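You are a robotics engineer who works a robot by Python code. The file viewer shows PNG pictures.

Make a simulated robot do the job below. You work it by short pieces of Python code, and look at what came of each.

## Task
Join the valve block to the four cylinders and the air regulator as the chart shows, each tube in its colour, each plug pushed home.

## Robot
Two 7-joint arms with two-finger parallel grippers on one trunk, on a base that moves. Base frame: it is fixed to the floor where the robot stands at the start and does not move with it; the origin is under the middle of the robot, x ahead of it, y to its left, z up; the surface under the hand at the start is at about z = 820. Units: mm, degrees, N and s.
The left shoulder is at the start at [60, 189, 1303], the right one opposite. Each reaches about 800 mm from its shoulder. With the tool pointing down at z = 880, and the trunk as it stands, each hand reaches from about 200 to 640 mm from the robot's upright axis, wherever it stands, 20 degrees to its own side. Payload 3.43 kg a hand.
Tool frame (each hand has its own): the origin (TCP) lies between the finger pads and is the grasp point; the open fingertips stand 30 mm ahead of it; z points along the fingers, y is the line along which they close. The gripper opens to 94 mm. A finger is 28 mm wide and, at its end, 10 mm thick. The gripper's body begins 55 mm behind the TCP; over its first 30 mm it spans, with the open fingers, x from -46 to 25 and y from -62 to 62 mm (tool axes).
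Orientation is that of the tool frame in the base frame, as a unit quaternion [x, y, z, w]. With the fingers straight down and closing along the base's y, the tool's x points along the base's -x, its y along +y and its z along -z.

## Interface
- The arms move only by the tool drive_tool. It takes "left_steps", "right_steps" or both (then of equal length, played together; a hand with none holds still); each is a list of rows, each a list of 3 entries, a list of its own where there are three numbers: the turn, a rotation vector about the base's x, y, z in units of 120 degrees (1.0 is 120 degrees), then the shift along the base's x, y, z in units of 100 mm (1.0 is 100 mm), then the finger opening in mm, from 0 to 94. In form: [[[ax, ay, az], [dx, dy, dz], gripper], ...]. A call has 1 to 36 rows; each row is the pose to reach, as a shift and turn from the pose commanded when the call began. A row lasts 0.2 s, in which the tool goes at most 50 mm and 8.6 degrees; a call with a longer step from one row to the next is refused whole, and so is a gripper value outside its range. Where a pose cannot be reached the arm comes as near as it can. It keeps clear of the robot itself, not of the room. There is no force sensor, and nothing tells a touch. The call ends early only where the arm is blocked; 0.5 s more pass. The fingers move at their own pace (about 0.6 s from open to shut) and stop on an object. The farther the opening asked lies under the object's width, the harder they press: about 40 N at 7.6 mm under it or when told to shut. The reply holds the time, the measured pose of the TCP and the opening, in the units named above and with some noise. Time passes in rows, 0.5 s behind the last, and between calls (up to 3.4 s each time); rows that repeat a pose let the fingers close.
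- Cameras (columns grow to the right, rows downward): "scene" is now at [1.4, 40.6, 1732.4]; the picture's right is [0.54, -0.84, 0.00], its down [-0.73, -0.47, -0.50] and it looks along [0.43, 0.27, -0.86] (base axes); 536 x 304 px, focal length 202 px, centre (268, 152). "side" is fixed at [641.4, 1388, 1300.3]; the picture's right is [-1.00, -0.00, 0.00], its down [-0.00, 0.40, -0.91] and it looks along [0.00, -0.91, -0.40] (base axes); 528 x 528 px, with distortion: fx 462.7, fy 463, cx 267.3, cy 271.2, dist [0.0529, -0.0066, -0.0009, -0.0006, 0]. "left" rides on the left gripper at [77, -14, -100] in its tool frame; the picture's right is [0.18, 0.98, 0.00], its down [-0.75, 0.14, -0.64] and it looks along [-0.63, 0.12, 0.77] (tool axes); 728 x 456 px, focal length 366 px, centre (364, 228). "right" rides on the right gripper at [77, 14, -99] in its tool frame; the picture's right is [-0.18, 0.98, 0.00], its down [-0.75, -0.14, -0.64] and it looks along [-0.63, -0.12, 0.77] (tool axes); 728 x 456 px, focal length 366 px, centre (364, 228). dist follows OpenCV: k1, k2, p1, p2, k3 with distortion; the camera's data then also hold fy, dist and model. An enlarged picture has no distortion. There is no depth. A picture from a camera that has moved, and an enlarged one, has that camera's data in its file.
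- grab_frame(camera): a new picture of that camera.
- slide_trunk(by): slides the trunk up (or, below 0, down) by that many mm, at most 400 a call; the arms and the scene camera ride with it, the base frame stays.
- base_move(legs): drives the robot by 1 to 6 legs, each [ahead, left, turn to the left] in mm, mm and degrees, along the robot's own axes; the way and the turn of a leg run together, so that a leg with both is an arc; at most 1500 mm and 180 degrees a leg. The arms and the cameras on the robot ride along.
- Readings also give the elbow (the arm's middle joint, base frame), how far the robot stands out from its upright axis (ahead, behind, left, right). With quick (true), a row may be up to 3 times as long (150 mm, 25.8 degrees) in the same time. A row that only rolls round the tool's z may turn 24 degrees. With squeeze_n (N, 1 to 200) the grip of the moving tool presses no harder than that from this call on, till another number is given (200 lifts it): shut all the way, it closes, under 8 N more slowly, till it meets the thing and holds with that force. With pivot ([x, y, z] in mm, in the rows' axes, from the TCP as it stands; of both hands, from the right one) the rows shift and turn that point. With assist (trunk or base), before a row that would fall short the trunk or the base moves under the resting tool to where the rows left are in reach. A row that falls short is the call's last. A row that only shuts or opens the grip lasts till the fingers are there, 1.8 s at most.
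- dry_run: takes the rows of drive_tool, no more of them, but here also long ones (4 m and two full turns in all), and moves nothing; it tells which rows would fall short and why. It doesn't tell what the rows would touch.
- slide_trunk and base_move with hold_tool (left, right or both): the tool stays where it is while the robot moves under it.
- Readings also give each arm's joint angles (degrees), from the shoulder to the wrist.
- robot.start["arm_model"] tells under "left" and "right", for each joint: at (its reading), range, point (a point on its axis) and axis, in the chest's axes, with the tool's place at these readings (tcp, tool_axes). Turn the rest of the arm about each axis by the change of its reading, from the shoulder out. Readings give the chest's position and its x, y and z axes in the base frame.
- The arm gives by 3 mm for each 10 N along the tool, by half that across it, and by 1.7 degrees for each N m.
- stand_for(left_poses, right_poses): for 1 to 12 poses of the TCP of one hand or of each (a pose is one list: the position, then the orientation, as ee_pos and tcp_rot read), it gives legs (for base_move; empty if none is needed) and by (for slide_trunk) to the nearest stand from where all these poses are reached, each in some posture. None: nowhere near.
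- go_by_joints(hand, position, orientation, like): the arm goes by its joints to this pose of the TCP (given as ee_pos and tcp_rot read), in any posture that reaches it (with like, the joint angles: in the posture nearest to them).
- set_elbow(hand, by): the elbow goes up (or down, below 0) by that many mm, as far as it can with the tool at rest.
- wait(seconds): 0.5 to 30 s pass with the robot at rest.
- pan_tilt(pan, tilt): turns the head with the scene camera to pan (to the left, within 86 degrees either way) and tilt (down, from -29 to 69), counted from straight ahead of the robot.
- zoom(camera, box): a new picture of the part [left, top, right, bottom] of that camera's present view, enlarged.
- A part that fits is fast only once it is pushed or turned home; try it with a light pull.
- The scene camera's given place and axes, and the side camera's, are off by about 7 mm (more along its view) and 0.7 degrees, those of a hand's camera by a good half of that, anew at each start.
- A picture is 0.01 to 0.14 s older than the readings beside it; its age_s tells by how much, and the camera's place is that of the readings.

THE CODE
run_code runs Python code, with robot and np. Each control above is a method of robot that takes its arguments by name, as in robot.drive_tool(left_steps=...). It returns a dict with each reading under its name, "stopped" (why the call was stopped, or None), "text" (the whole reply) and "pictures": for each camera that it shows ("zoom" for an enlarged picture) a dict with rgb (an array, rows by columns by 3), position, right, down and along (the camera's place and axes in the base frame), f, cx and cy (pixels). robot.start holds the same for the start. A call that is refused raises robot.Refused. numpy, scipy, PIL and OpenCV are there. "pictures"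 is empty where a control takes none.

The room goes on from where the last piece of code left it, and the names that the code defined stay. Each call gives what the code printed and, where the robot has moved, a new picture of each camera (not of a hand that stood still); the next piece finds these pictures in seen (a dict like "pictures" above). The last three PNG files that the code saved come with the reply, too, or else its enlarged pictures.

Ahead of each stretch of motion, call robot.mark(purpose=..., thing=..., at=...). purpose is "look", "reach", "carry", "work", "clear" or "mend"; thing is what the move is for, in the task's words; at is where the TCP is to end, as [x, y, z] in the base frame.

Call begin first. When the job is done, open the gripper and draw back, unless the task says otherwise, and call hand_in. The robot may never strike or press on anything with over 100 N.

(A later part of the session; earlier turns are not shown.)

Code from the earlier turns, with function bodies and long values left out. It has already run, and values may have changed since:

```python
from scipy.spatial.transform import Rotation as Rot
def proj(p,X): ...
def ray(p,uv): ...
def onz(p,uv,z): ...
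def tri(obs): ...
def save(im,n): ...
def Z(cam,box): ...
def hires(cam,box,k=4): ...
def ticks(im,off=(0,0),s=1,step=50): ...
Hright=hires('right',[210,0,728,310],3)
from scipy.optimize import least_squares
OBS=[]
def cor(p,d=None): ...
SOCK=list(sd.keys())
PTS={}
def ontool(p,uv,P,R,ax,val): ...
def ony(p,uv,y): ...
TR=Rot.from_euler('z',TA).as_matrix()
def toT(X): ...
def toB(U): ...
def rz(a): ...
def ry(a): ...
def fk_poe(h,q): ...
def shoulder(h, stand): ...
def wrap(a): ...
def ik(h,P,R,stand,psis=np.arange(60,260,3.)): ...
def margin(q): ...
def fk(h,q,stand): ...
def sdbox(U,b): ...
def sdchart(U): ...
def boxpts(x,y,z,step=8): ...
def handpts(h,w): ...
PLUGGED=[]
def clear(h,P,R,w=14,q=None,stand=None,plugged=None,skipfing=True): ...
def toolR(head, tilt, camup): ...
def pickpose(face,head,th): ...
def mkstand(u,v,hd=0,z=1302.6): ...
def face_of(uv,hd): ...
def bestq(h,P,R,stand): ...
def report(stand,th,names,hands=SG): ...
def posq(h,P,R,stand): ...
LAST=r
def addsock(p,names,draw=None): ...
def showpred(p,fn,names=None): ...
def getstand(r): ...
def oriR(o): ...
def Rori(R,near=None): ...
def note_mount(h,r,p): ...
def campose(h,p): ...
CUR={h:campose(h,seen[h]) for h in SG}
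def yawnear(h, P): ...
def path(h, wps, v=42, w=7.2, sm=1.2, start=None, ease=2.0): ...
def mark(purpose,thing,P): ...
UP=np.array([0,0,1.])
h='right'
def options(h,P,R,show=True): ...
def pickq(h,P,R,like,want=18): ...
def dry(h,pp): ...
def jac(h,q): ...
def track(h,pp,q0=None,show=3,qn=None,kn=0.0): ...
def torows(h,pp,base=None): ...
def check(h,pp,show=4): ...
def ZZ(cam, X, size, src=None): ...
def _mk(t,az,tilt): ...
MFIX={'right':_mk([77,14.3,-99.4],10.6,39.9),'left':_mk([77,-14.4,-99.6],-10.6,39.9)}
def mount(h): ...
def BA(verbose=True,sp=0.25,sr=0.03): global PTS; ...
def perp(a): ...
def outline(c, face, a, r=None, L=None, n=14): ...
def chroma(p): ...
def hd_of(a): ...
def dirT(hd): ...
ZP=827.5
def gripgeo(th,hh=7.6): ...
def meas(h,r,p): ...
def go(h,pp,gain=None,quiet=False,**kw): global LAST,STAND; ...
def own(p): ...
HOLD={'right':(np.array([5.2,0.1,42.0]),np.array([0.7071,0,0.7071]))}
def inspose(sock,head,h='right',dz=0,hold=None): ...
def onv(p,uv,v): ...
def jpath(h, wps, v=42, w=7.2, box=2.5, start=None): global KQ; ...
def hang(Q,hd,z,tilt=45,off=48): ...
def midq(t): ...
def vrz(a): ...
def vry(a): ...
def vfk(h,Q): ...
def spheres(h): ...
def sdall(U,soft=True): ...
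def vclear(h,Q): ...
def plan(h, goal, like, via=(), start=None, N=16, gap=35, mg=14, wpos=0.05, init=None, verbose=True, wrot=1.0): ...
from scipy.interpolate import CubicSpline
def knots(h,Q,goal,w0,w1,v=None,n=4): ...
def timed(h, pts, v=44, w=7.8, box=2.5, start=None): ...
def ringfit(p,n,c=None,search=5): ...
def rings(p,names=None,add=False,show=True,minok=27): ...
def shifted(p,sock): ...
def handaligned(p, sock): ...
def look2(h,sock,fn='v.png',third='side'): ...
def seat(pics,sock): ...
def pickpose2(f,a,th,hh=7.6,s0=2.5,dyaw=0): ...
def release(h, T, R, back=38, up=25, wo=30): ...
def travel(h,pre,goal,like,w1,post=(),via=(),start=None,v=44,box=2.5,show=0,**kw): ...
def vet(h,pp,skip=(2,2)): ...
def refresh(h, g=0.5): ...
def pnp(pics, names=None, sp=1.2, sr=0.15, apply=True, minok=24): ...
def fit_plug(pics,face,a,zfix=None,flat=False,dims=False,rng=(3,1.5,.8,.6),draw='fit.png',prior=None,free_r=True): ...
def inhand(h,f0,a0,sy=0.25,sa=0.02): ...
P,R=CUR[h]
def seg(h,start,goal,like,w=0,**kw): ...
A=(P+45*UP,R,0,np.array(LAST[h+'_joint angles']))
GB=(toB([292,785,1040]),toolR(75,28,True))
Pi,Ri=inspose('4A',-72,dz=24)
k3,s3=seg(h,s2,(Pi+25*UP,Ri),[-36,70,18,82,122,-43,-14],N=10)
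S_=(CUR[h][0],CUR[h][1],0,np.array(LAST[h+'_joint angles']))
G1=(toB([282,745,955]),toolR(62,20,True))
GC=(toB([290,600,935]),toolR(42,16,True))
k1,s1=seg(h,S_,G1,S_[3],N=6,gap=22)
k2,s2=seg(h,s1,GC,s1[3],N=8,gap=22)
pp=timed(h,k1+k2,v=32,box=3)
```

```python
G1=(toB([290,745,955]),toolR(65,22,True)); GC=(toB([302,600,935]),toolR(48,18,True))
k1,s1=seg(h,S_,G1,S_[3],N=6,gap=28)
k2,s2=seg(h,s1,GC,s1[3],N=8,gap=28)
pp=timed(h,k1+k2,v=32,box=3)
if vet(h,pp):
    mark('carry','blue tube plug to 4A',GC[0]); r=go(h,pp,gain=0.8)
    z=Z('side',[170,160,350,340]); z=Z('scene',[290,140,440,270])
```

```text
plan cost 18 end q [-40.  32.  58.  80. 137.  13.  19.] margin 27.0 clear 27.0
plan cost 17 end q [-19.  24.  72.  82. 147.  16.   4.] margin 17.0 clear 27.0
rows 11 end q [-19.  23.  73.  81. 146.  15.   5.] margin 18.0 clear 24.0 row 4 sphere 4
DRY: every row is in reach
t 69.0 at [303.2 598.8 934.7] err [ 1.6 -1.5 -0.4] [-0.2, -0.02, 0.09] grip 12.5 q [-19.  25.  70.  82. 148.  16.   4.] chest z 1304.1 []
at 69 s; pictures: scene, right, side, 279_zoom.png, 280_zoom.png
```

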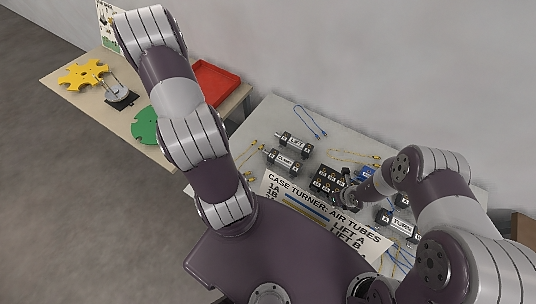

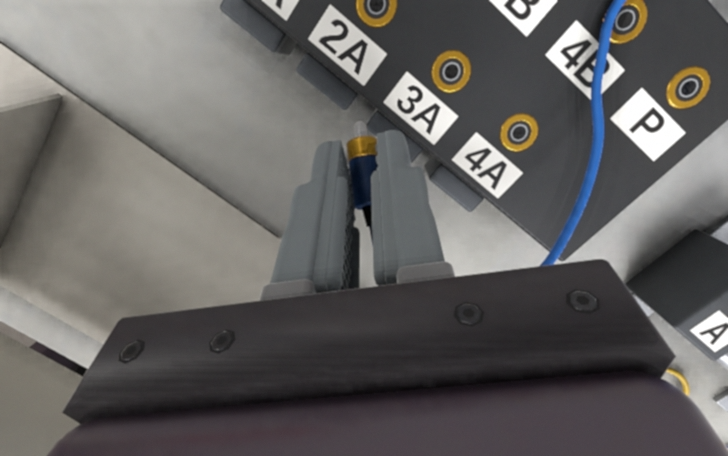

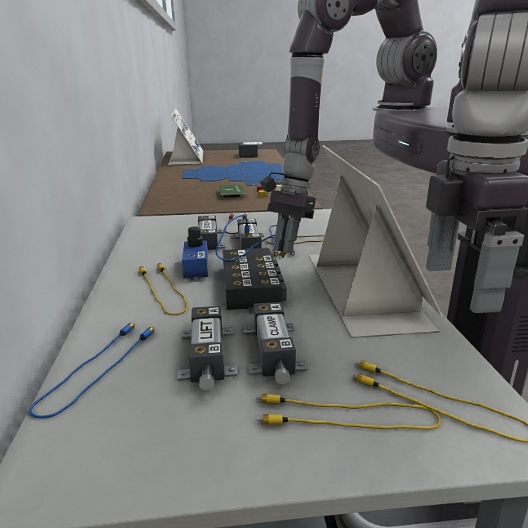

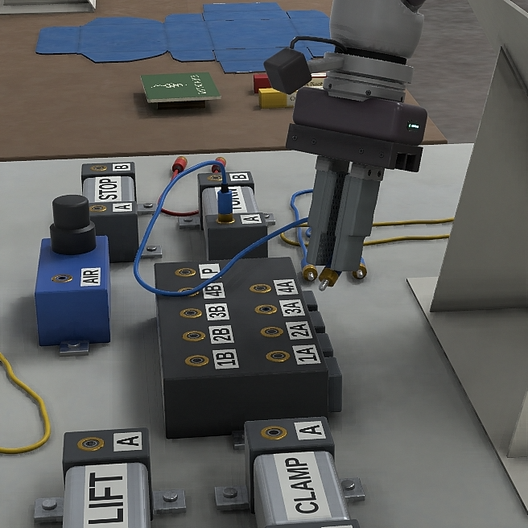

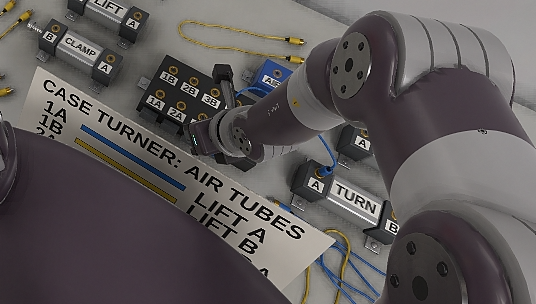

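```python
Pi,Ri=inspose('4A',-78,dz=20)
pp=travel(h,[],(Pi+22*UP,Ri),[-36,70,18,82,122,-43,-14],0,post=[(Pi,Ri,0,14)],N=10,gap=28,show=1)
if vet(h,pp):
    mark('carry','blue tube plug to 4A',Pi); r=go(h,pp,gain=0.8)
```

```text
plan cost 154 end q [-37.  55.  37.  70. 129. -50. -20.] margin 24.0 clear 28.0
[[303. 599. 935. -19.  25.  71.  83. 148.  16.   3.]
 [313. 596. 934. -19.  29.  64.  83. 134.   9.   3.]
 [328. 586. 934. -22.  34.  57.  82. 126.  -3.   0.]
 [340. 578. 934. -27.  40.  50.  79. 126. -18.  -5.]
 [350. 574. 938. -32.  47.  44.  75. 128. -34. -12.]
 [357. 575. 947. -37.  55.  37.  70. 129. -50. -20.]]
rows 15 end q [-37.  59.  39.  65. 129. -50. -20.] margin 17.0 clear 28.0 row 5 sphere 0
DRY: every row is in reach
t 72.2 at [355.8 575.1 924.8] err [-1.1  0.1 -0.6] [0.09, -0.15, -0.42] grip 12.5 q [-37.  59.  40.  65. 130. -50. -20.] chest z 1303.9 []
at 72 s; pictures: scene, right, side
```

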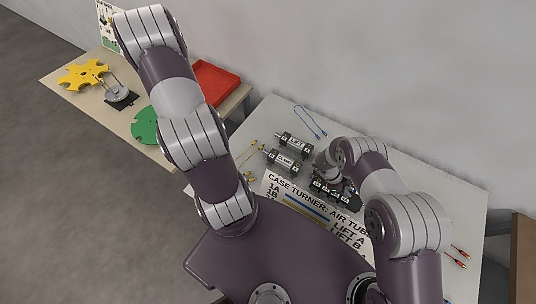

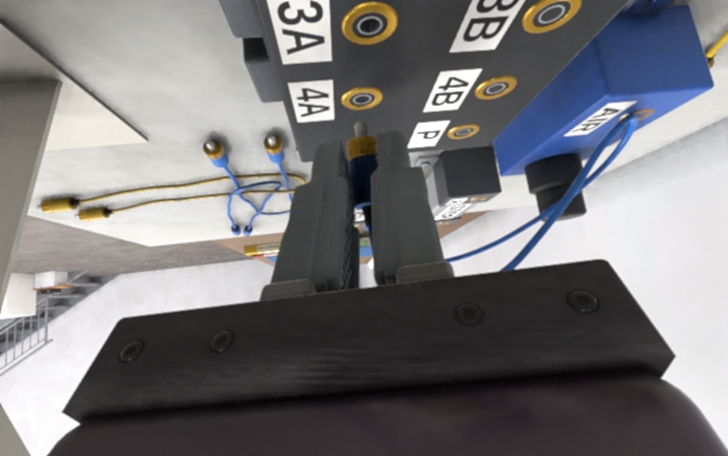

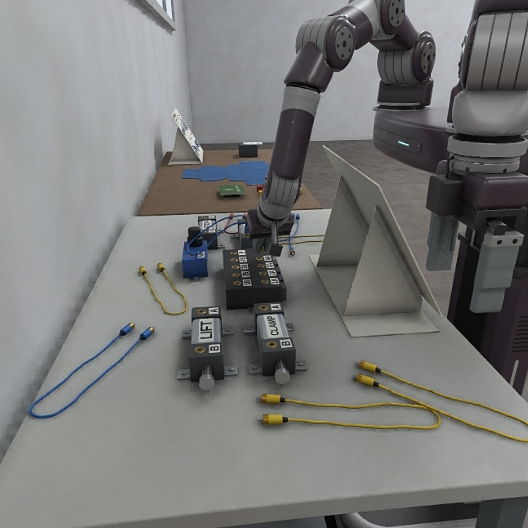

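```python
def aim(h,sock,others=('side',),near=None,sh_=0.7,fit=True):
    # offset of the held plug's collar from the socket, base axes
    zw=own(ZZ(h,PTS[sock]+12*UP,150)); zh=own(ZZ(h,PTS[sock]+16*UP,64))
    free=[n for n in SOCK if n not in PLUGGED and n!=sock and np.linalg.norm(PTS[n]-PTS[sock])<135]
    pnp([zh],[sock],apply=False,minok=20)
    ob=pnp2(h,[(zh,[sock]),(zw,free if near is None else near)])
    zh=own(zh); P,R=CUR[h]; f0=P+R@HOLD[h][0]; a0=R@HOLD[h][1]; print('prior',((f0-PTS[sock])@TR).round(2).tolist(),'axis',(a0@TR).round(3).tolist())
    pics=[zh]
    for c in others:
        q=shifted(ZZ(c,PTS[sock]+18*UP,60),sock)
        if q is not None: pics.append(q)
    def pr(f,a): return np.r_[((f-f0)@R)/[sh_,0.3,sh_],(a@R)[1]/0.006,(a-a0)/0.025]
    f,a,rl,qq=fit_plug(pics,f0,a0,rng=(1.8,1.2,.8,.6),prior=pr)
    print('fit  ',((f-PTS[sock])@TR).round(2).tolist(),'axis',(a@TR).round(3).tolist(),rl,qq,'in tool',((f-P)@R).round(2).tolist(),(a@R).round(3).tolist())
    return f-PTS[sock],a,f0-PTS[sock]
def pnp2(h,sets,sp=1.0,sr=0.12):
    ob=[]
    for p,names in sets:
        if names:
            for n,x in rings(p,names,show=False,minok=22).items():
                if np.abs(x[4]).max()<4.5 and abs(x[1]-1)<0.06: ob.append((p,n,x))
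    if not ob: print('pnp: no rings'); return ob
    P,R=CUR[h]; t,Rm=MFIX[h]
    def at(p,v):
        Rn=Rot.from_rotvec(np.radians(v[3:])).as_matrix()@R; q={k:p[k] for k in ('f','cx','cy','cam')}; q['position']=P+v[:3]+Rn@t; q['right'],q['down'],q['along']=(Rn@Rm).T; return cor(q)
    def res(v):
        r=[v[:3]/sp,v[3:]/sr]
        for i,(p,n,x) in enumerate(ob):
            c=at(p,v); d=(PTS[n]-c['position'])@c['along']; r.append((proj(c,PTS[n])-x[0])*d/c['f']/(0.08 if p is sets[0][0] else 0.3))
        return np.concatenate(r)
    s=least_squares(res,np.zeros(6),loss='soft_l1',f_scale=2); v=s.x
    print('pnp',[(o[1],round(float(o[2][1]),3)) for o in ob],'shift',(v[:3]@TR).round(2).tolist(),'turn',(v[3:]@TR).round(2).tolist(),'res',np.abs(s.fun[6:]).max().round(1))
    CUR[h]=(P+v[:3],Rot.from_rotvec(np.radians(v[3:])).as_matrix()@R); return ob
off,a,off0=aim(h,'4A')
```

```text
pnp ['4A'] shift [-0.93, -0.36, 0.45] turn [-0.01, 0.01, -0.01] res 0.1 scales [np.float64(1.017)]
pnp [('4A', 1.017), ('P', 1.043), ('4B', 1.025), ('3B', 0.995), ('3A', 1.014)] shift [-1.0, -0.12, 0.62] turn [-0.01, -0.02, 0.04] res 1.7
prior [-1.94, -0.03, 20.11] axis [0.002, 0.001, -1.0]
side ring off [-0.06, -0.07] scale 1.011 36 0.33
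fit   [-1.92, -1.21, 19.59] axis [0.004, -0.001, -1.0] [np.float64(-0.12), np.float64(-0.14)] (22, 0.4) in tool [5.36, -0.12, 41.55] [0.648, 0.002, 0.762]
at 72 s; pictures: fit.png
```

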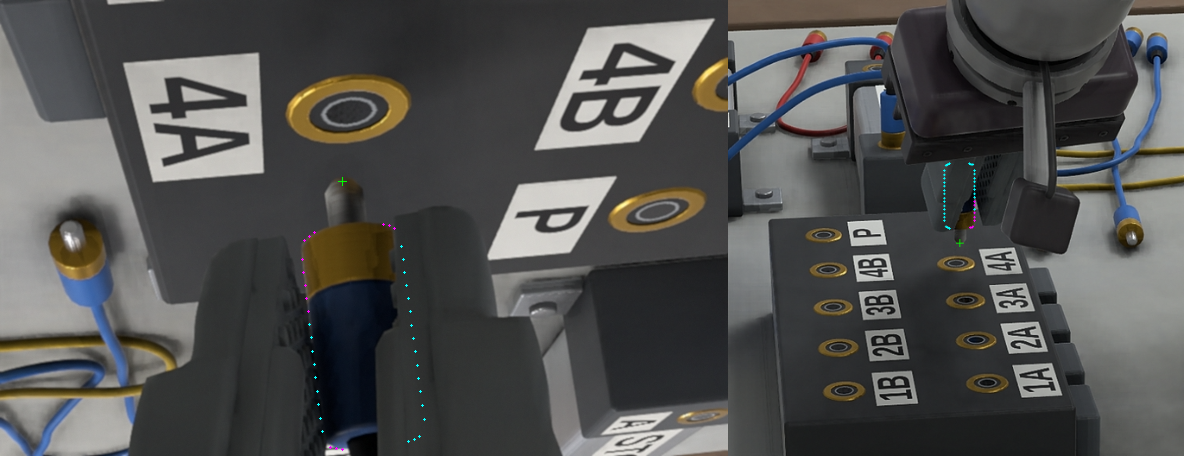

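```python
P,R=CUR[h]; o=(off+off0)/2; HOLD[h]=((PTS['4A']+o-P)@R,HOLD[h][1]); T=P-o
pp=[(T+16*UP,R,0),(T+11.5*UP,R,0)]
mark('carry','blue tube plug to 4A',T+11.5*UP); r=go(h,pp,gain=0.15)
```

```text
t 72.9 at [356.8 575.6 916.6] err [-0.1  0.1 -3. ] [0.0, 0.19, -0.07] grip 12.5 q [-37.  61.  39.  63. 130. -50. -20.] chest z 1303.9 []
at 73 s; pictures: scene, right, side
```

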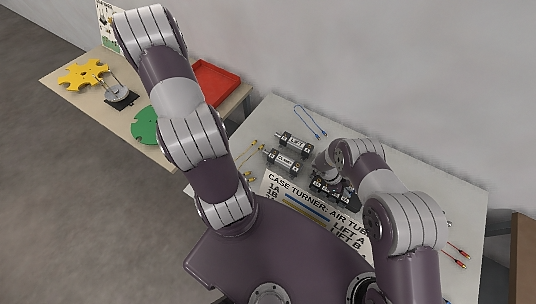

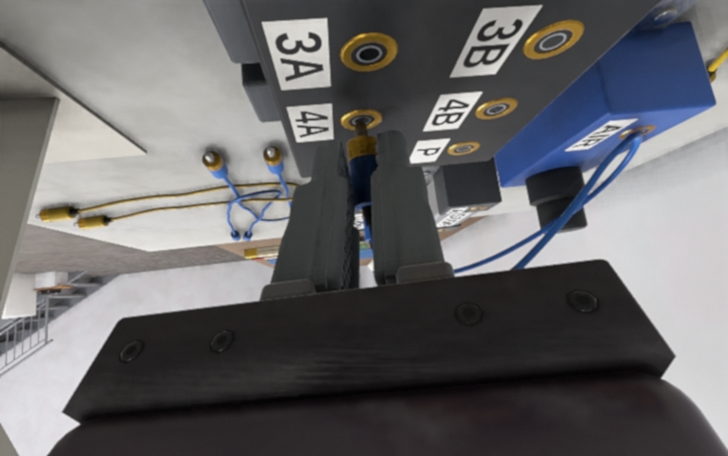

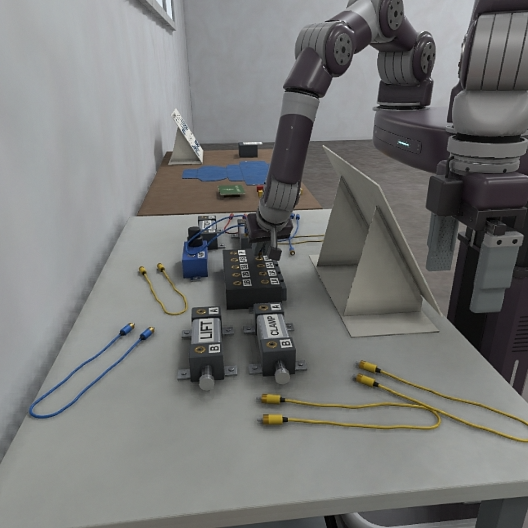

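```python
off,a,off0=aim(h,'4A')
```

```text
pnp ['4A'] shift [-0.5, 0.24, -0.61] turn [0.01, 0.01, -0.0] res 0.1 scales [np.float64(1.012)]
pnp [('4A', 1.012), ('P', 1.033), ('4B', 1.022), ('3B', 1.015), ('3A', 1.011)] shift [-0.49, -0.12, -0.77] turn [0.02, -0.04, 0.01] res 1.3
prior [-0.55, -0.1, 10.28] axis [0.001, 0.001, -1.0]
side ring off [-0.1, -0.02] scale 1.004 33 0.21
fit   [-0.52, -0.74, 10.0] axis [-0.003, 0.01, -1.0] [np.float64(-0.11), np.float64(-0.27)] (28, 0.57) in tool [5.33, -0.11, 41.6] [0.657, -0.003, 0.754]
at 73 s; pictures: fit.png
```

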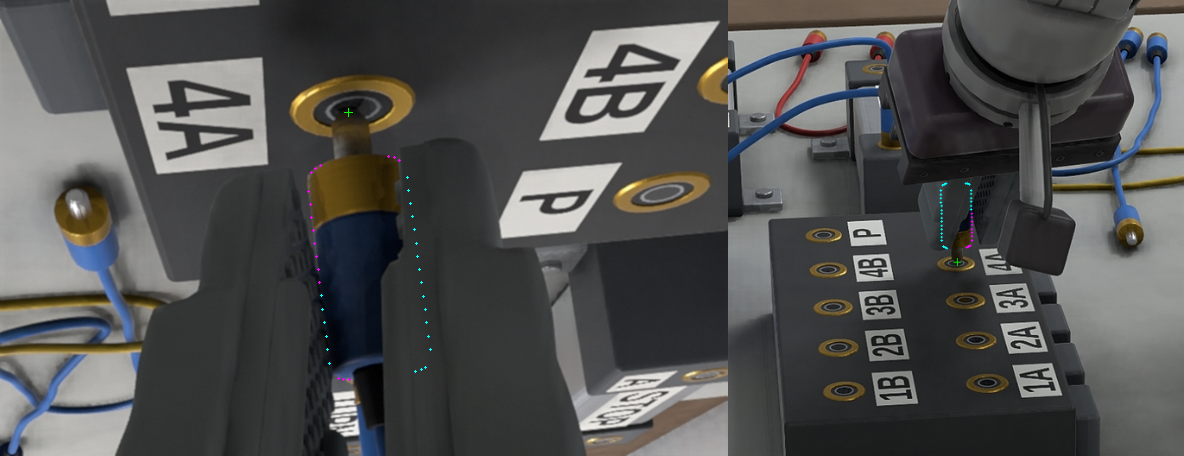

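```python
def press(h,sock,o,thing,push=4.5,pull=3.2):
    P,R=CUR[h]; T=P-o; d=o[2]
    zs_=[z for z in (17,12,8,4,1) if z<d-1]
    pp=[(T+z*UP,R,0) for z in zs_]+[(T-2*UP,R,0),(T-push*UP,R,0)]
    mark('work',thing+' into '+sock,T); r=go(h,pp,gain=0); e1=(meas(h,r,robot.grab_frame(camera=h)['pictures'][h])[0]-T)
    print('pressed: hand is',(e1@TR).round(1),'from the seat')
    if e1[2]>3: print('NOT DOWN'); look2(h,sock); return T,R,False
    mark('work',thing+' in '+sock+', light pull',T+pull*UP); r=go(h,[(T-1*UP,R,0),(T+pull*UP,R,0)],gain=0)
    return T,R,True
T,R,ok=press(h,'4A',(off+off0)/2,'blue tube plug')
zh,zsd=look2(h,'4A')
```

```text
t 74.2 at [356.8 575.9 901.2] err [-0.   0.6  3.3] [-0.56, -0.26, -0.09] grip 12.5 q [-37.  64.  38.  61. 130. -50. -20.] chest z 1304.8 []
pressed: hand is [-0.   0.6 -1.2] from the seat
t 74.8 at [356.8 575.9 908.9] err [ 0.8  0.2 -4.1] [0.34, 0.33, -0.1] grip 12.5 q [-37.  63.  39.  62. 130. -49. -20.] chest z 1304.1 []
at 75 s; pictures: scene, right, side, v.png
```

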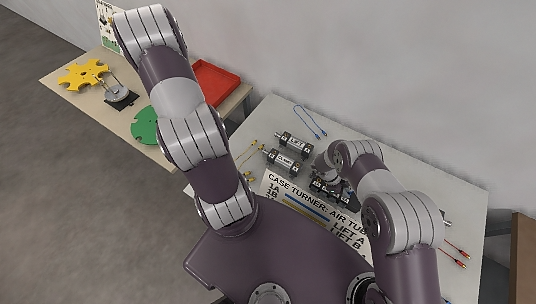

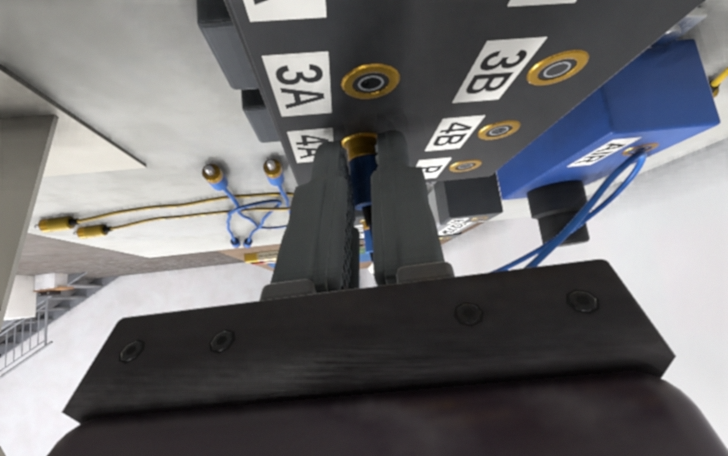

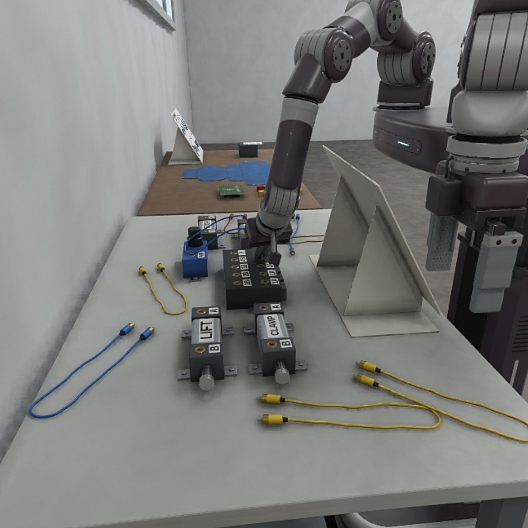

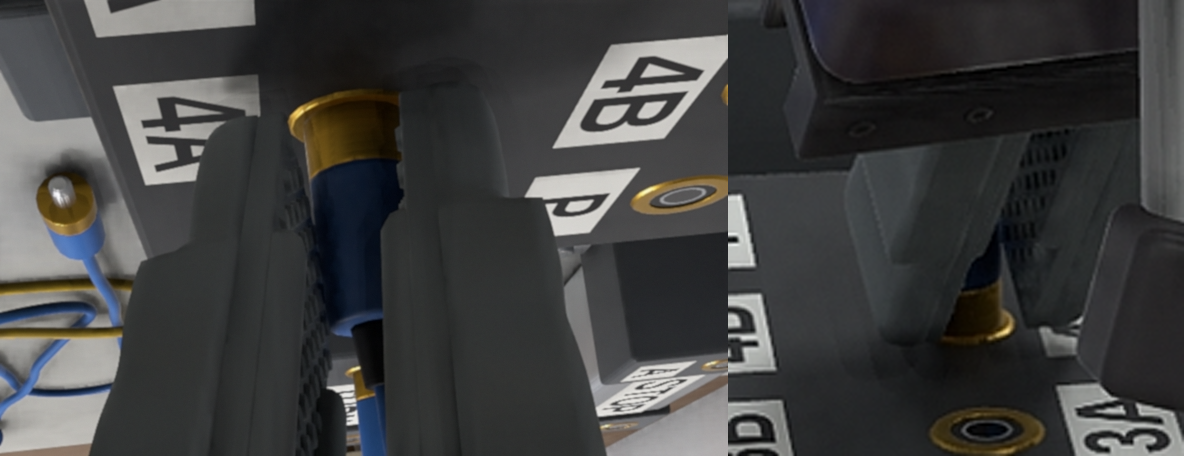

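```python
PLUGGED.append('4A')
z1=dict(Z('side',[170,195,310,295])); z1['cam']='side'
z2=own(dict(Z('right',[420,60,728,300]),cam='right')); z3=own(dict(Z('right',[20,120,330,270]),cam='right'))
```

```text
at 75 s; pictures: 311_zoom.png, 312_zoom.png, 313_zoom.png
```

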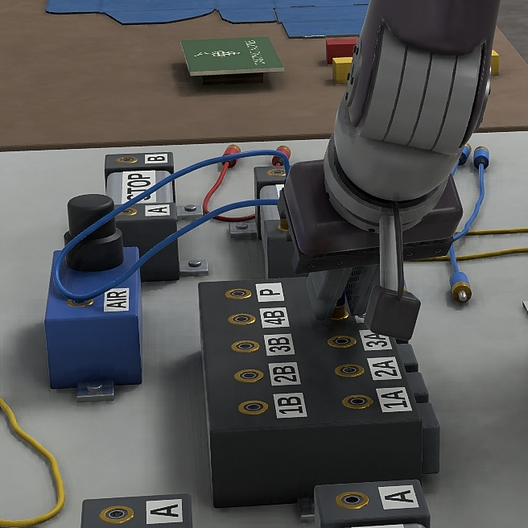

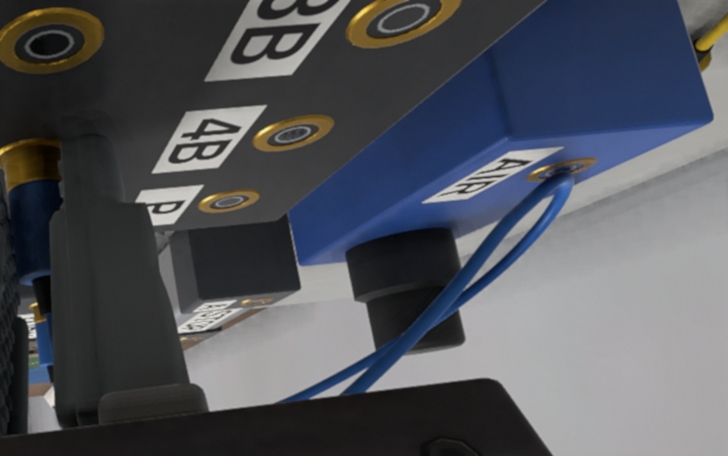

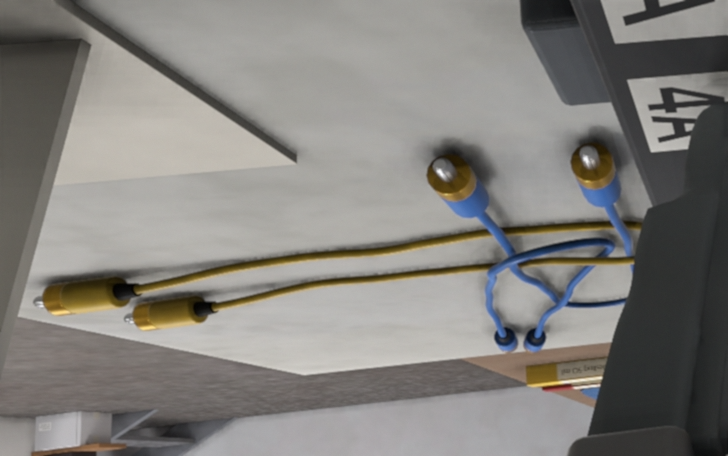

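```python
def dense(pl,n=30):
    pl=np.array(pl,float); t=np.r_[0,np.cumsum(np.linalg.norm(np.diff(pl,axis=0),axis=1))]; return CubicSpline(t,pl)(np.linspace(0,t[-1],n*len(pl)))
def curve3(pa,la,pb,lb):
    ca,cb=cor(pa),cor(pb); B=dense(lb,10); rb=[ray(cb,x) for x in B]
    for x in la:
        o,d=ray(ca,x); e=np.array([np.dot(o2-o,np.cross(d,d2))/np.linalg.norm(np.cross(d,d2)) for o2,d2 in rb])
        idx=list(np.where(e[:-1]*e[1:]<0)[0]) or [np.abs(e).argmin()]
        print(x,[(toT(tri([(ca,x),(cb,B[i])])[0]).round().tolist(),round(i/len(B),2),round(abs(e[i]),1)) for i in idx])
curve3(z1,[(215,213),(180,236),(150,256),(130,276),(105,294),(80,297),(62,285),(58,262),(75,238),(110,213),(150,185),(190,163)],
       z2,[(345,395),(400,345),(450,290),(490,240),(525,205),(553,183),(567,182),(560,205),(540,230),(500,270),(440,315),(380,355),(285,403)])
```

```text
(215, 213) [([435.0, 520.0, 931.0], np.float64(0.93), np.float64(0.0))]
(180, 236) [([458.0, 528.0, 920.0], np.float64(0.14), np.float64(0.3)), ([458.0, 529.0, 920.0], np.float64(0.77), np.float64(0.2))]
(150, 256) [([478.0, 523.0, 905.0], np.float64(0.25), np.float64(0.5)), ([478.0, 534.0, 909.0], np.float64(0.63), np.float64(0.9))]
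(130, 276) [([491.0, 526.0, 893.0], np.float64(0.35), np.float64(0.0)), ([491.0, 539.0, 898.0], np.float64(0.52), np.float64(0.6))]
(105, 294) [([508.0, 529.0, 883.0], np.float64(0.45), np.float64(1.0))]
(80, 297) [([525.0, 512.0, 877.0], np.float64(0.45), np.float64(3.6))]
(62, 285) [([538.0, 487.0, 874.0], np.float64(0.41), np.float64(0.2)), ([537.0, 500.0, 878.0], np.float64(0.47), np.float64(1.6))]
(58, 262) [([541.0, 461.0, 881.0], np.float64(0.32), np.float64(0.1)), ([540.0, 480.0, 887.0], np.float64(0.55), np.float64(1.3))]
(75, 238) [([529.0, 452.0, 895.0], np.float64(0.24), np.float64(0.3)), ([528.0, 467.0, 899.0], np.float64(0.65), np.float64(0.5))]
(110, 213) [([504.0, 457.0, 913.0], np.float64(0.14), np.float64(0.2)), ([504.0, 459.0, 913.0], np.float64(0.77), np.float64(0.5))]
(150, 185) [([476.0, 456.0, 932.0], np.float64(0.01), np.float64(1.3)), ([476.0, 446.0, 927.0], np.float64(0.91), np.float64(1.1))]
(190, 163) [([451.0, 446.0, 938.0], np.float64(0.99), np.float64(10.8))]
at 75 s; pictures: none, as the robot has not moved
```

```python
apex=toB([539,491,880])
Ra=oriR([10,0,103]); Pa=apex-24*Ra[:,2]
options(h,Pa,Ra); print(clear(h,Pa,Ra,20))
T=T-0.9*UP
rel,B=release(h,T,R)
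pp=rel+travel(h,[B+(22,)],(Pa+70*UP,Ra),[-5,60,20,60,5,35,100],22,post=[(Pa+40*UP,Ra,22,20)],via=[toB([400,590,1010]),toB([480,530,1010])],start=rel[-1],show=1)
ok=vet(h,pp,(5,1))
for X,o in [((500,490,995),(0,0,100)),((400,485,1070),(-10,0,95)),((300,480,1045),(-22,0,90)),((248,482,965),(-30,0,90))]:
    R_=oriR(o); print(X); options(h,toB(X)-24*R_[:,2],R_)
```

```text
(1, -1, 1) [-3. 77. 10. 62. -1. 22. 81.] psi 148 m 33 (0, 'air')
{'fing': (1, 'air'), 'body': (36, 'knob'), 'cam': (126, 'air'), 'wrist': (92, 'knob')}
plan cost 219 end q [-3. 62. 18. 65. -1. 26. 81.] margin 29.0 clear 32.0
[[352. 600. 959. -40.  54.  39.  68. 134. -53. -22.]
 [390. 612. 983. -37.  47.  36.  77. 122. -41. -13.]
 [407. 593. 988. -31.  43.  35.  85. 107. -29.  -2.]
 [427. 577. 992. -23.  41.  34.  89.  91. -18.   9.]
 [449. 562. 995. -15.  42.  31.  90.  73.  -7.  20.]
 [472. 547. 998.  -8.  44.  28.  86.  55.   4.  33.]
 [494. 529. 997.  -4.  49.  25.  80.  37.  14.  48.]
 [515. 509. 988.  -2.  55.  21.  73.  18.  20.  64.]
 [535. 491. 974.  -3.  62.  18.  65.  -1.  26.  81.]]
rows 18 end q [ -3.  81. -14.  81.  -1.  22.  81.] margin 12.0 clear 10.0 row 5 sphere 0
DRY: every row is in reach
(500, 490, 995)
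(400, 485, 1070)
   (1, 1, 1) [-2. 41.  8. 97.  1. 44. 87.] psi 146 m 11 (164, 'knob')
(300, 480, 1045)
   (1, 1, 1) [ -2.  42.   8. 110.   1.  42.  91.] psi 160 m 13 (79, 'chart')
(248, 482, 965)
   (1, 1, 1) [ -3.  54.  13. 107.   2.  36.  91.] psi 174 m 19 (13, 'chart')
at 75 s; pictures: scene, side
```

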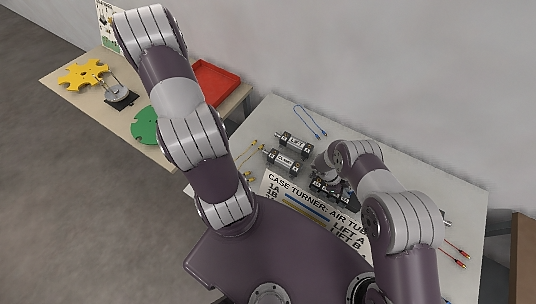

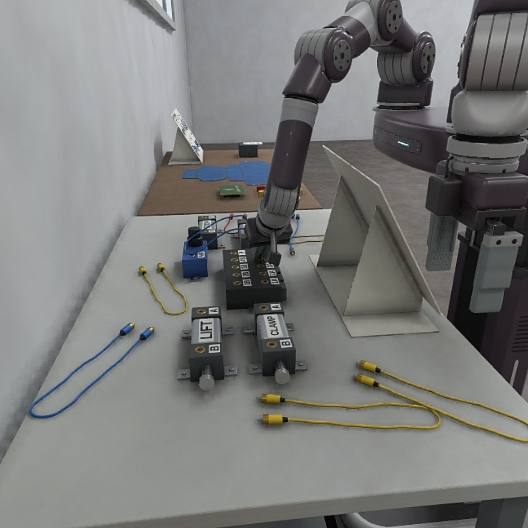

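```python
mark('mend','loop of the blue tube that covers the AIR socket',Pa+40*UP)
r=go(h,pp,gain=0.8)
```

```text
t 80.4 at [537.  491.1 943.8] err [2.7 0.1 0.2] [0.37, 0.13, -0.03] grip 22.7 q [-3. 75. -0. 73. -0. 23. 81.] chest z 1303.1 []
at 80 s; pictures: scene, right, side
```

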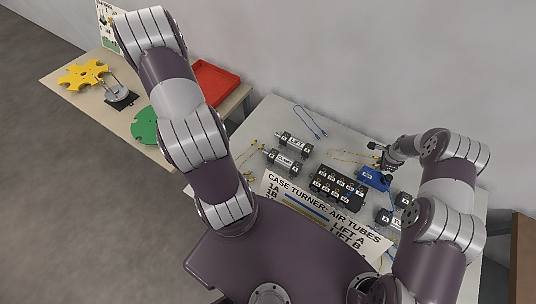

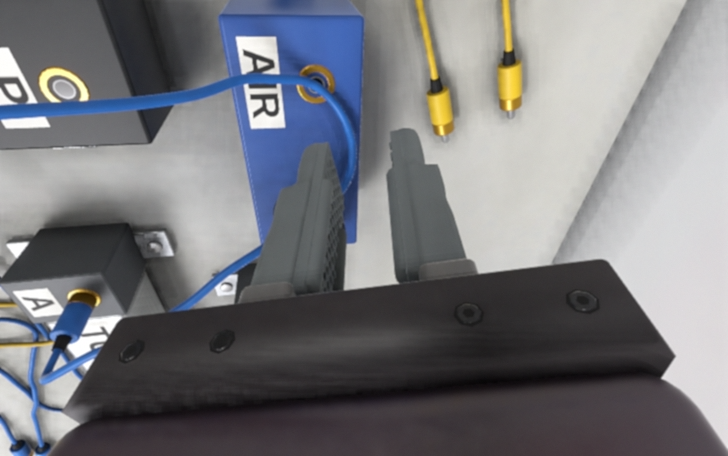

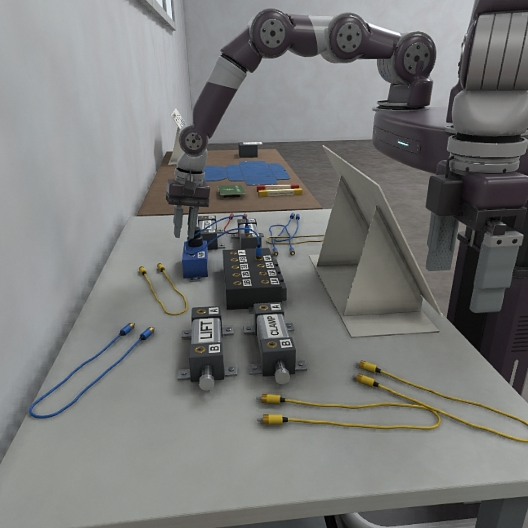

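```python
z1=ZZ('side',apex,110); z2=own(ZZ(h,apex,110))
save(ticks(z1['rgb']),'v1.png'); save(ticks(z2['rgb']),'v2.png')
```

```text
at 80 s; pictures: v1.png, v2.png
```

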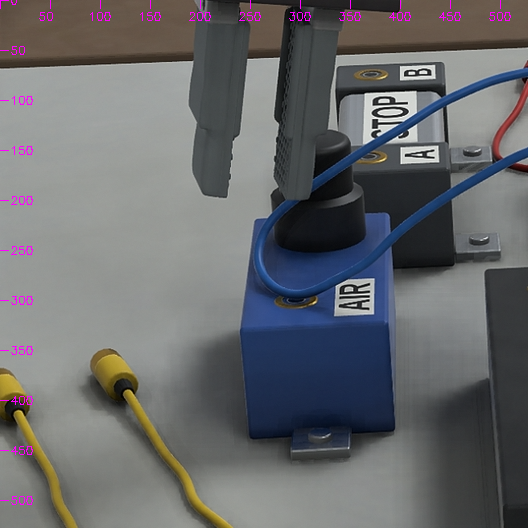

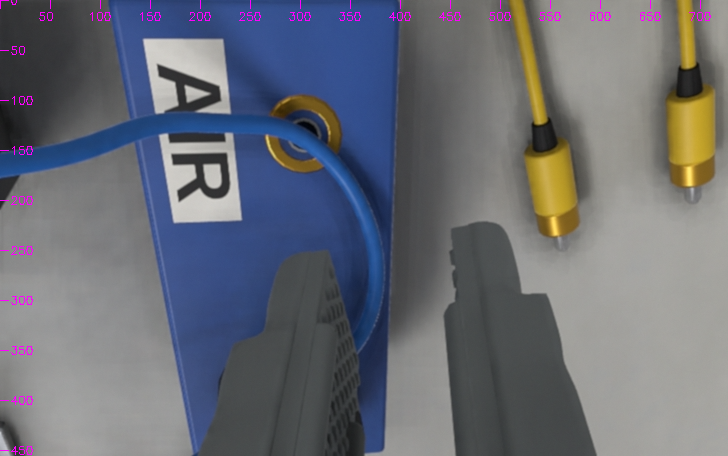

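```python
curve3(z1,[(330,285),(300,292),(275,287),(262,275),(258,260),(261,240),(272,218)],z2,[(170,123),(230,122),(290,132),(325,157),(352,195),(370,240),(376,280),(368,320),(355,345)])
H7=own(hires('right',[0,0,560,330],3)); rings(H7,['AIR','P'],minok=12)
OBS.append((z2,'AIR',np.array([304.,134.]),1.0)); OBS.append((z2,'Y1b',np.array([541.,122.]),2.0)); OBS.append((z2,'Y1a',np.array([688.,66.]),2.0))
print(toT(onz(cor(z2),(304,134),870.8)),toT(PTS['AIR']))
```

```text
(330, 285) [([511.0, 516.0, 879.0], np.float64(0.17), np.float64(0.6))]
(300, 292) [([523.0, 512.0, 875.0], np.float64(0.33), np.float64(0.2))]
(275, 287) [([534.0, 502.0, 874.0], np.float64(0.5), np.float64(0.4))]
(262, 275) [([540.0, 490.0, 875.0], np.float64(0.64), np.float64(0.3)), ([543.0, 452.0, 860.0], np.float64(0.92), np.float64(0.1))]
(258, 260) [([541.0, 484.0, 879.0], np.float64(0.73), np.float64(0.1)), ([543.0, 467.0, 873.0], np.float64(0.86), np.float64(0.1))]
(261, 240) [([539.0, 493.0, 892.0], np.float64(0.7), np.float64(0.1)), ([541.0, 471.0, 883.0], np.float64(0.88), np.float64(0.3))]
(272, 218) [([532.0, 512.0, 908.0], np.float64(0.56), np.float64(0.2)), ([536.0, 466.0, 891.0], np.float64(0.98), np.float64(0.4))]
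AIR [0.25, -0.55] 0.971 30 0.19 | P [-0.64, -0.56] 0.99 27 0.29 | 
[526.  510.6 870.8] [525.5 509.9 870.8]
at 80 s; pictures: 330_zoom.png, 331_zoom.png, 332_zoom.png
```

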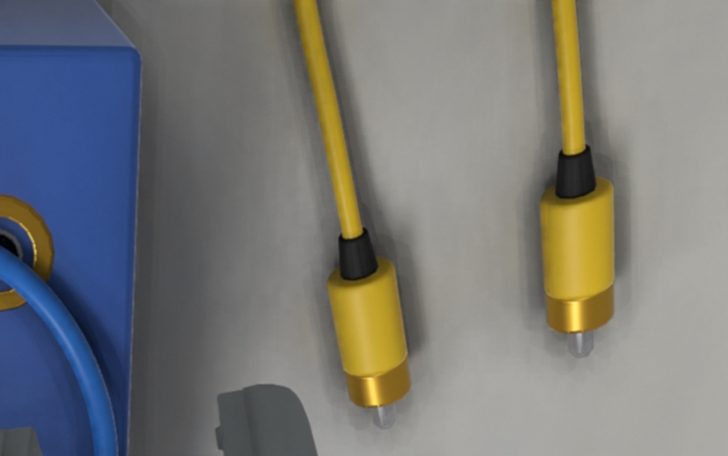

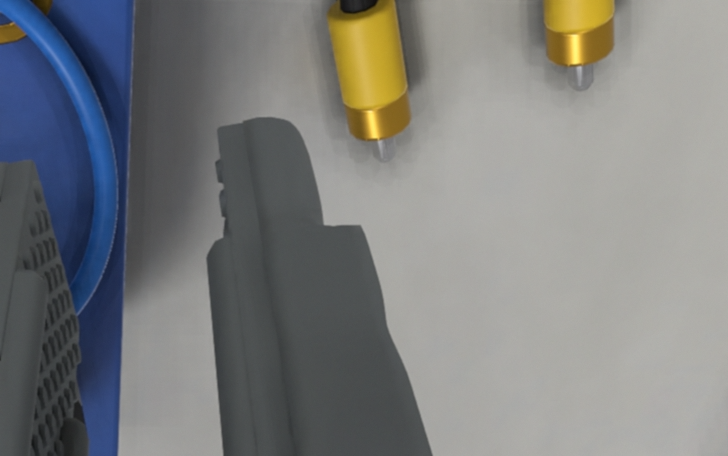

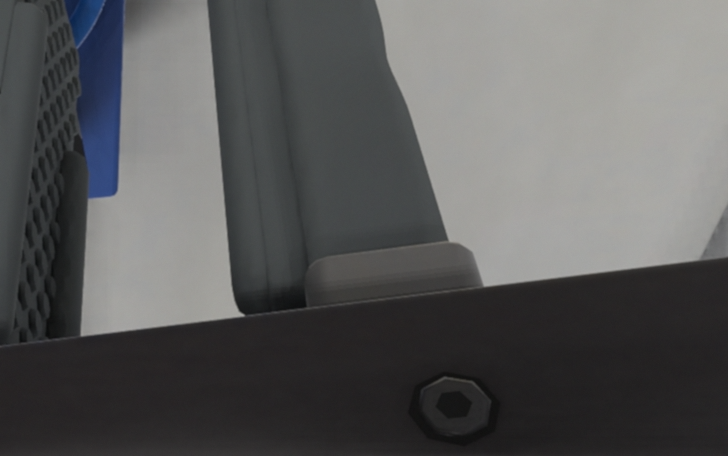

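```python
Ra=oriR([6,0,93]); Pa=toB([541,484,874.3])-30*Ra[:,2]
pp=timed(h,[(Pa+18*UP,Ra,20),(Pa,Ra,20)],v=16,box=1.5)+[(Pa,Ra,0)]
way=[]
for X,o in [((528,484,930),(10,0,93)),((490,484,1000),(10,0,93)),((410,482,1058),(-2,0,92)),((320,478,1045),(-18,0,90)),((258,476,975),(-30,0,90))]:
    R_=oriR(o); way.append((toB(X)-24*R_[:,2],R_,0))
p2=timed(h,way,v=34,box=3,start=(Pa,Ra,0))
ok=vet(h,pp+p2,(8,1)); check(h,pp+p2,show=0)
if ok:
    mark('mend','loop of the blue tube that covers the AIR socket',Pa); r=go(h,pp,gain=0.3,squeeze_n=12)
    if r[h+'_gripper_width']>1.0:
        mark('mend','loop of the blue tube, folded to the front',way[-1][0]); r=go(h,timed(h,way,v=34,box=3),gain=0.8)
        z=Z('side',[190,150,370,330])
```

```text
rows 20 end q [ -2.  54.   9. 108.   2.  39.  91.] margin 16.0 clear 34.0 row 18 sphere 0
DRY: every row is in reach
rows 20 min margin 16 worst (3, 3, ('fing', (3, 'air')))
t 83.0 at [537.7 484.  904.1] err [-0.5 -0.1 -0.1] [-0.2, -0.19, 0.21] grip 3.7 q [-2. 84. -2. 62. -1. 29. 90.] chest z 1303.1 []
t 86.5 at [271.1 476.9 995.5] err [ 1.4  1.1 -0.4] [-0.14, -0.11, 0.14] grip 3.6 q [ -2.  53.  13. 105.   2.  39.  91.] chest z 1303.6 []
at 86 s; pictures: scene, right, side, 338_zoom.png
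```

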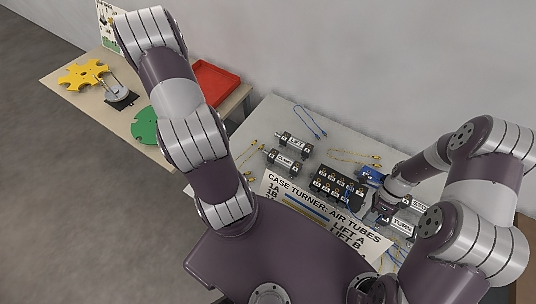

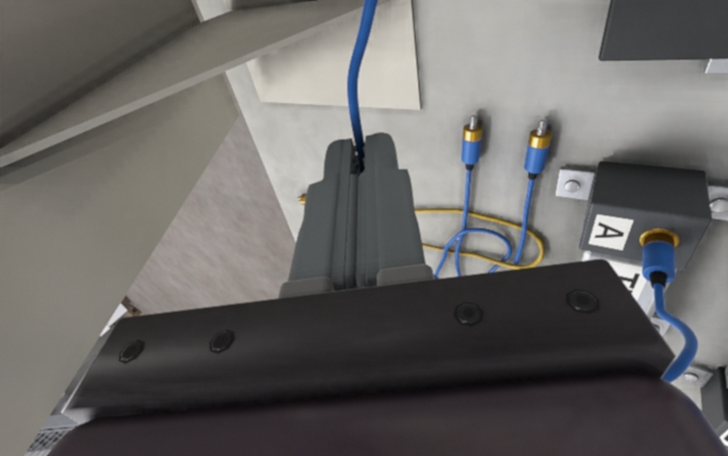

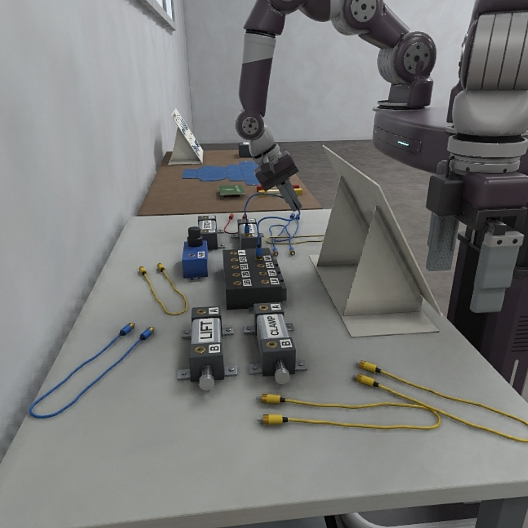

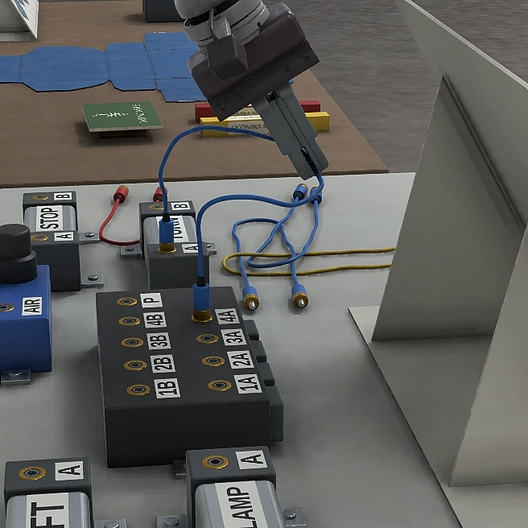

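```python
print(toT(PTS['Ra']),toT(PTS['Rb']))
fr=onz(cor(Hright),(461,846),ZP); br=onz(cor(Hright),(520,842),ZP); print(toT(fr),toT(br),hd_of(fr-br))
R_=oriR((-32,0,90)); Pd=toB((236,482,900))-24*R_[:,2]
p1=timed(h,[(Pd,R_,0)],v=30,box=2)+[(Pd,R_,26)]
print(clear(h,Pd,R_,26))
aR=dirT(hd_of(fr-br)); fR=PTS['Ra']+36*aR; fR[2]=ZP
Pp,Rp,hold=pickpose2(fR,aR,45,7.4); Hov=Pp+50*UP; options(h,Pp,Rp); print(clear(h,Pp,Rp,32))
Bk=(Pd-50*R_[:,2]+70*UP,R_,26)
pp=p1+travel(h,[Bk],(Hov+30*UP,Rp),[23,100,5,42,-83,48,-37],34,post=[(Hov,Rp,34,20)],via=[toB([330,420,1070]),toB([390,250,1030])],start=p1[-1],show=1)
ok=vet(h,pp,(1,1))
```

```text
[411.4  86.9 828.5] [366.5  96.6 828.7]
[403.5  53.1 827.5] [410.6  88.4 827.5] -101.23198311818204
{'fing': (1, 'chart'), 'body': (25, 'chart'), 'cam': (75, 'p4A'), 'wrist': (73, 'chart')}
   (1, -1, -1) [ 29. 103.   5.  35. -68.  47. -54.] psi 142 m 8 (15, 'stop')
   (-1, 1, 1) [ 29. 103.   5.  35. 112. -47. 126.] psi 142 m 31 (15, 'stop')
{'fing': (36, 'stoprod'), 'body': (15, 'stop'), 'cam': (124, 'stop'), 'wrist': (37, 'stop')}
plan cost 356 end q [ 29.  90.  -8.  67. -75.  44. -45.] margin 11.0 clear 58.0
[[ 275.  482. 1033.   -3.   51.    6.  109.    2.   46.   91.]
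 [ 305.  439. 1036.    1.   50.    4.  110.   -9.   42.   75.]
 [ 332.  392. 1043.    5.   51.    1.  108.  -19.   41.   58.]
 [ 354.  341. 1041.    9.   54.   -1.  105.  -29.   41.   41.]
 [ 373.  288. 1031.   14.   58.   -2.  100.  -39.   41.   24.]
 [ 389.  234. 1012.   18.   65.   -4.   94.  -48.   41.    7.]
 [ 399.  182.  985.   22.   72.   -5.   86.  -57.   41.  -10.]
 [ 407.  132.  954.   26.   81.   -7.   77.  -66.   41.  -27.]
 [ 411.   85.  932.   29.   90.   -8.   67.  -75.   44.  -45.]]
rows 35 end q [ 29.  94.  -3.  57. -74.  45. -46.] margin 10.0 clear 7.0 row 4 sphere 0
DRY: every row is in reach
at 86 s; pictures: scene, side
```

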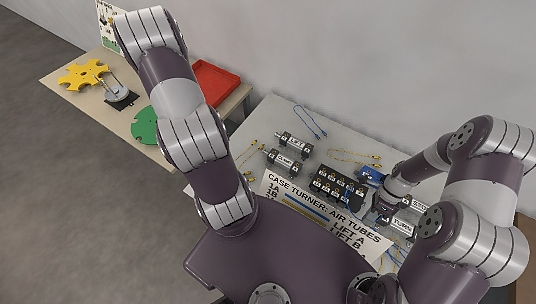

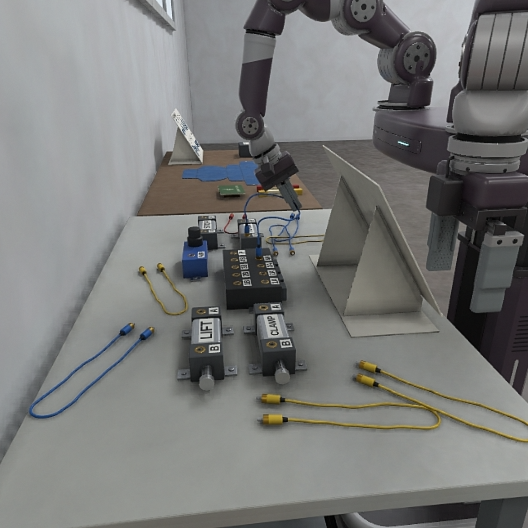

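```python
Pd=toB((250,480,900))-24*R_[:,2]
p1=timed(h,[(Pd,R_,0)],v=30,box=2)+[(Pd,R_,24)]
Bk=(Pd-50*R_[:,2]+70*UP,R_,24)
p2=travel(h,[Bk],(Hov+30*UP,Rp),[23,100,5,42,-83,48,-37],34,post=[(Hov,Rp,34,20)],via=[toB([330,420,1070]),toB([390,250,1030])],start=p1[-1])
if vet(h,p1+p2,(1,1)):
    mark('mend','loop of the blue tube, set down in front',Pd); r=go(h,p1,gain=0.3)
    mark('reach','red tube plug',Hov); r=go(h,p2,gain=0.8,squeeze_n=200)
```

```text
plan cost 357 end q [ 29.  89.  -7.  66. -75.  44. -45.] margin 9.0 clear 67.0
rows 35 end q [ 29.  94.  -3.  57. -74.  45. -46.] margin 8.0 clear 21.0 row 4 sphere 0
DRY: every row is in reach
t 88.0 at [262.2 479.7 920.3] err [-1.6 -1.1 -0.3] [0.09, 0.23, -0.1] grip 23.4 q [-2. 66. 15. 96.  3. 36. 90.] chest z 1303.6 []
t 94.7 at [410.6  85.3 901.2] err [-0.5  0.4 -0.5] [0.1, -0.03, 0.13] grip 34.4 q [ 29.  92.   1.  56. -74.  44. -46.] chest z 1304.1 []
at 95 s; pictures: scene, right, side
```

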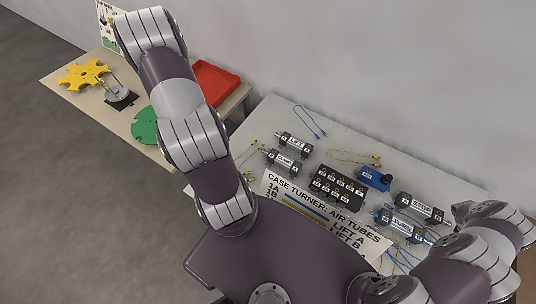

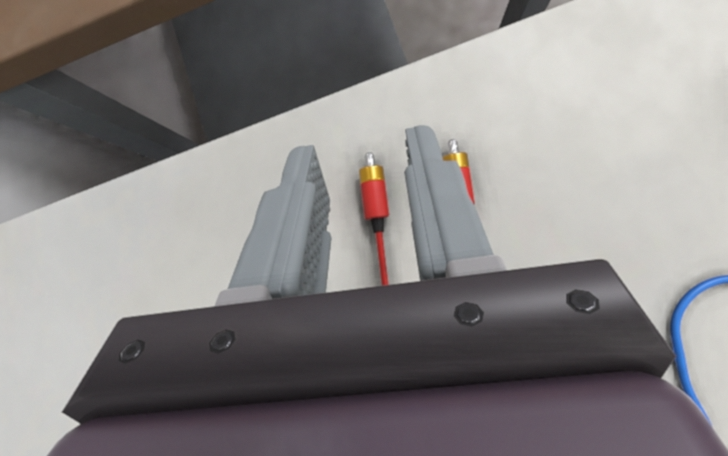

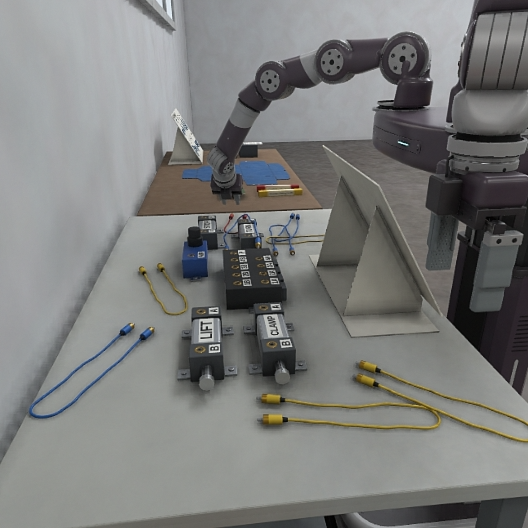

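```python
z1=ZZ('side',toB([360,400,890]),300); z3=ZZ('scene',toB([360,380,890]),330)
def flatfit(h,f0,a0,size=60,rng=(5,3,1.5,.8,.6)):
    zh=own(ZZ(h,f0-14*a0,size)); f,a,b,qq=fit_plug([zh],f0,a0,zfix=ZP,flat=True,rng=rng); print('plug',toT(f),round(hd_of(a),1),b,qq); return f,a
save(z1['rgb'],'v1.png'); save(z3['rgb'],'v2.png')
fR,aR=flatfit(h,fR,aR)
```

```text
plug [405.9  51.8 827.5] -101.6 [np.float64(-0.15)] (40, 0.53)
at 97 s; pictures: v1.png, v2.png, fit.png
```

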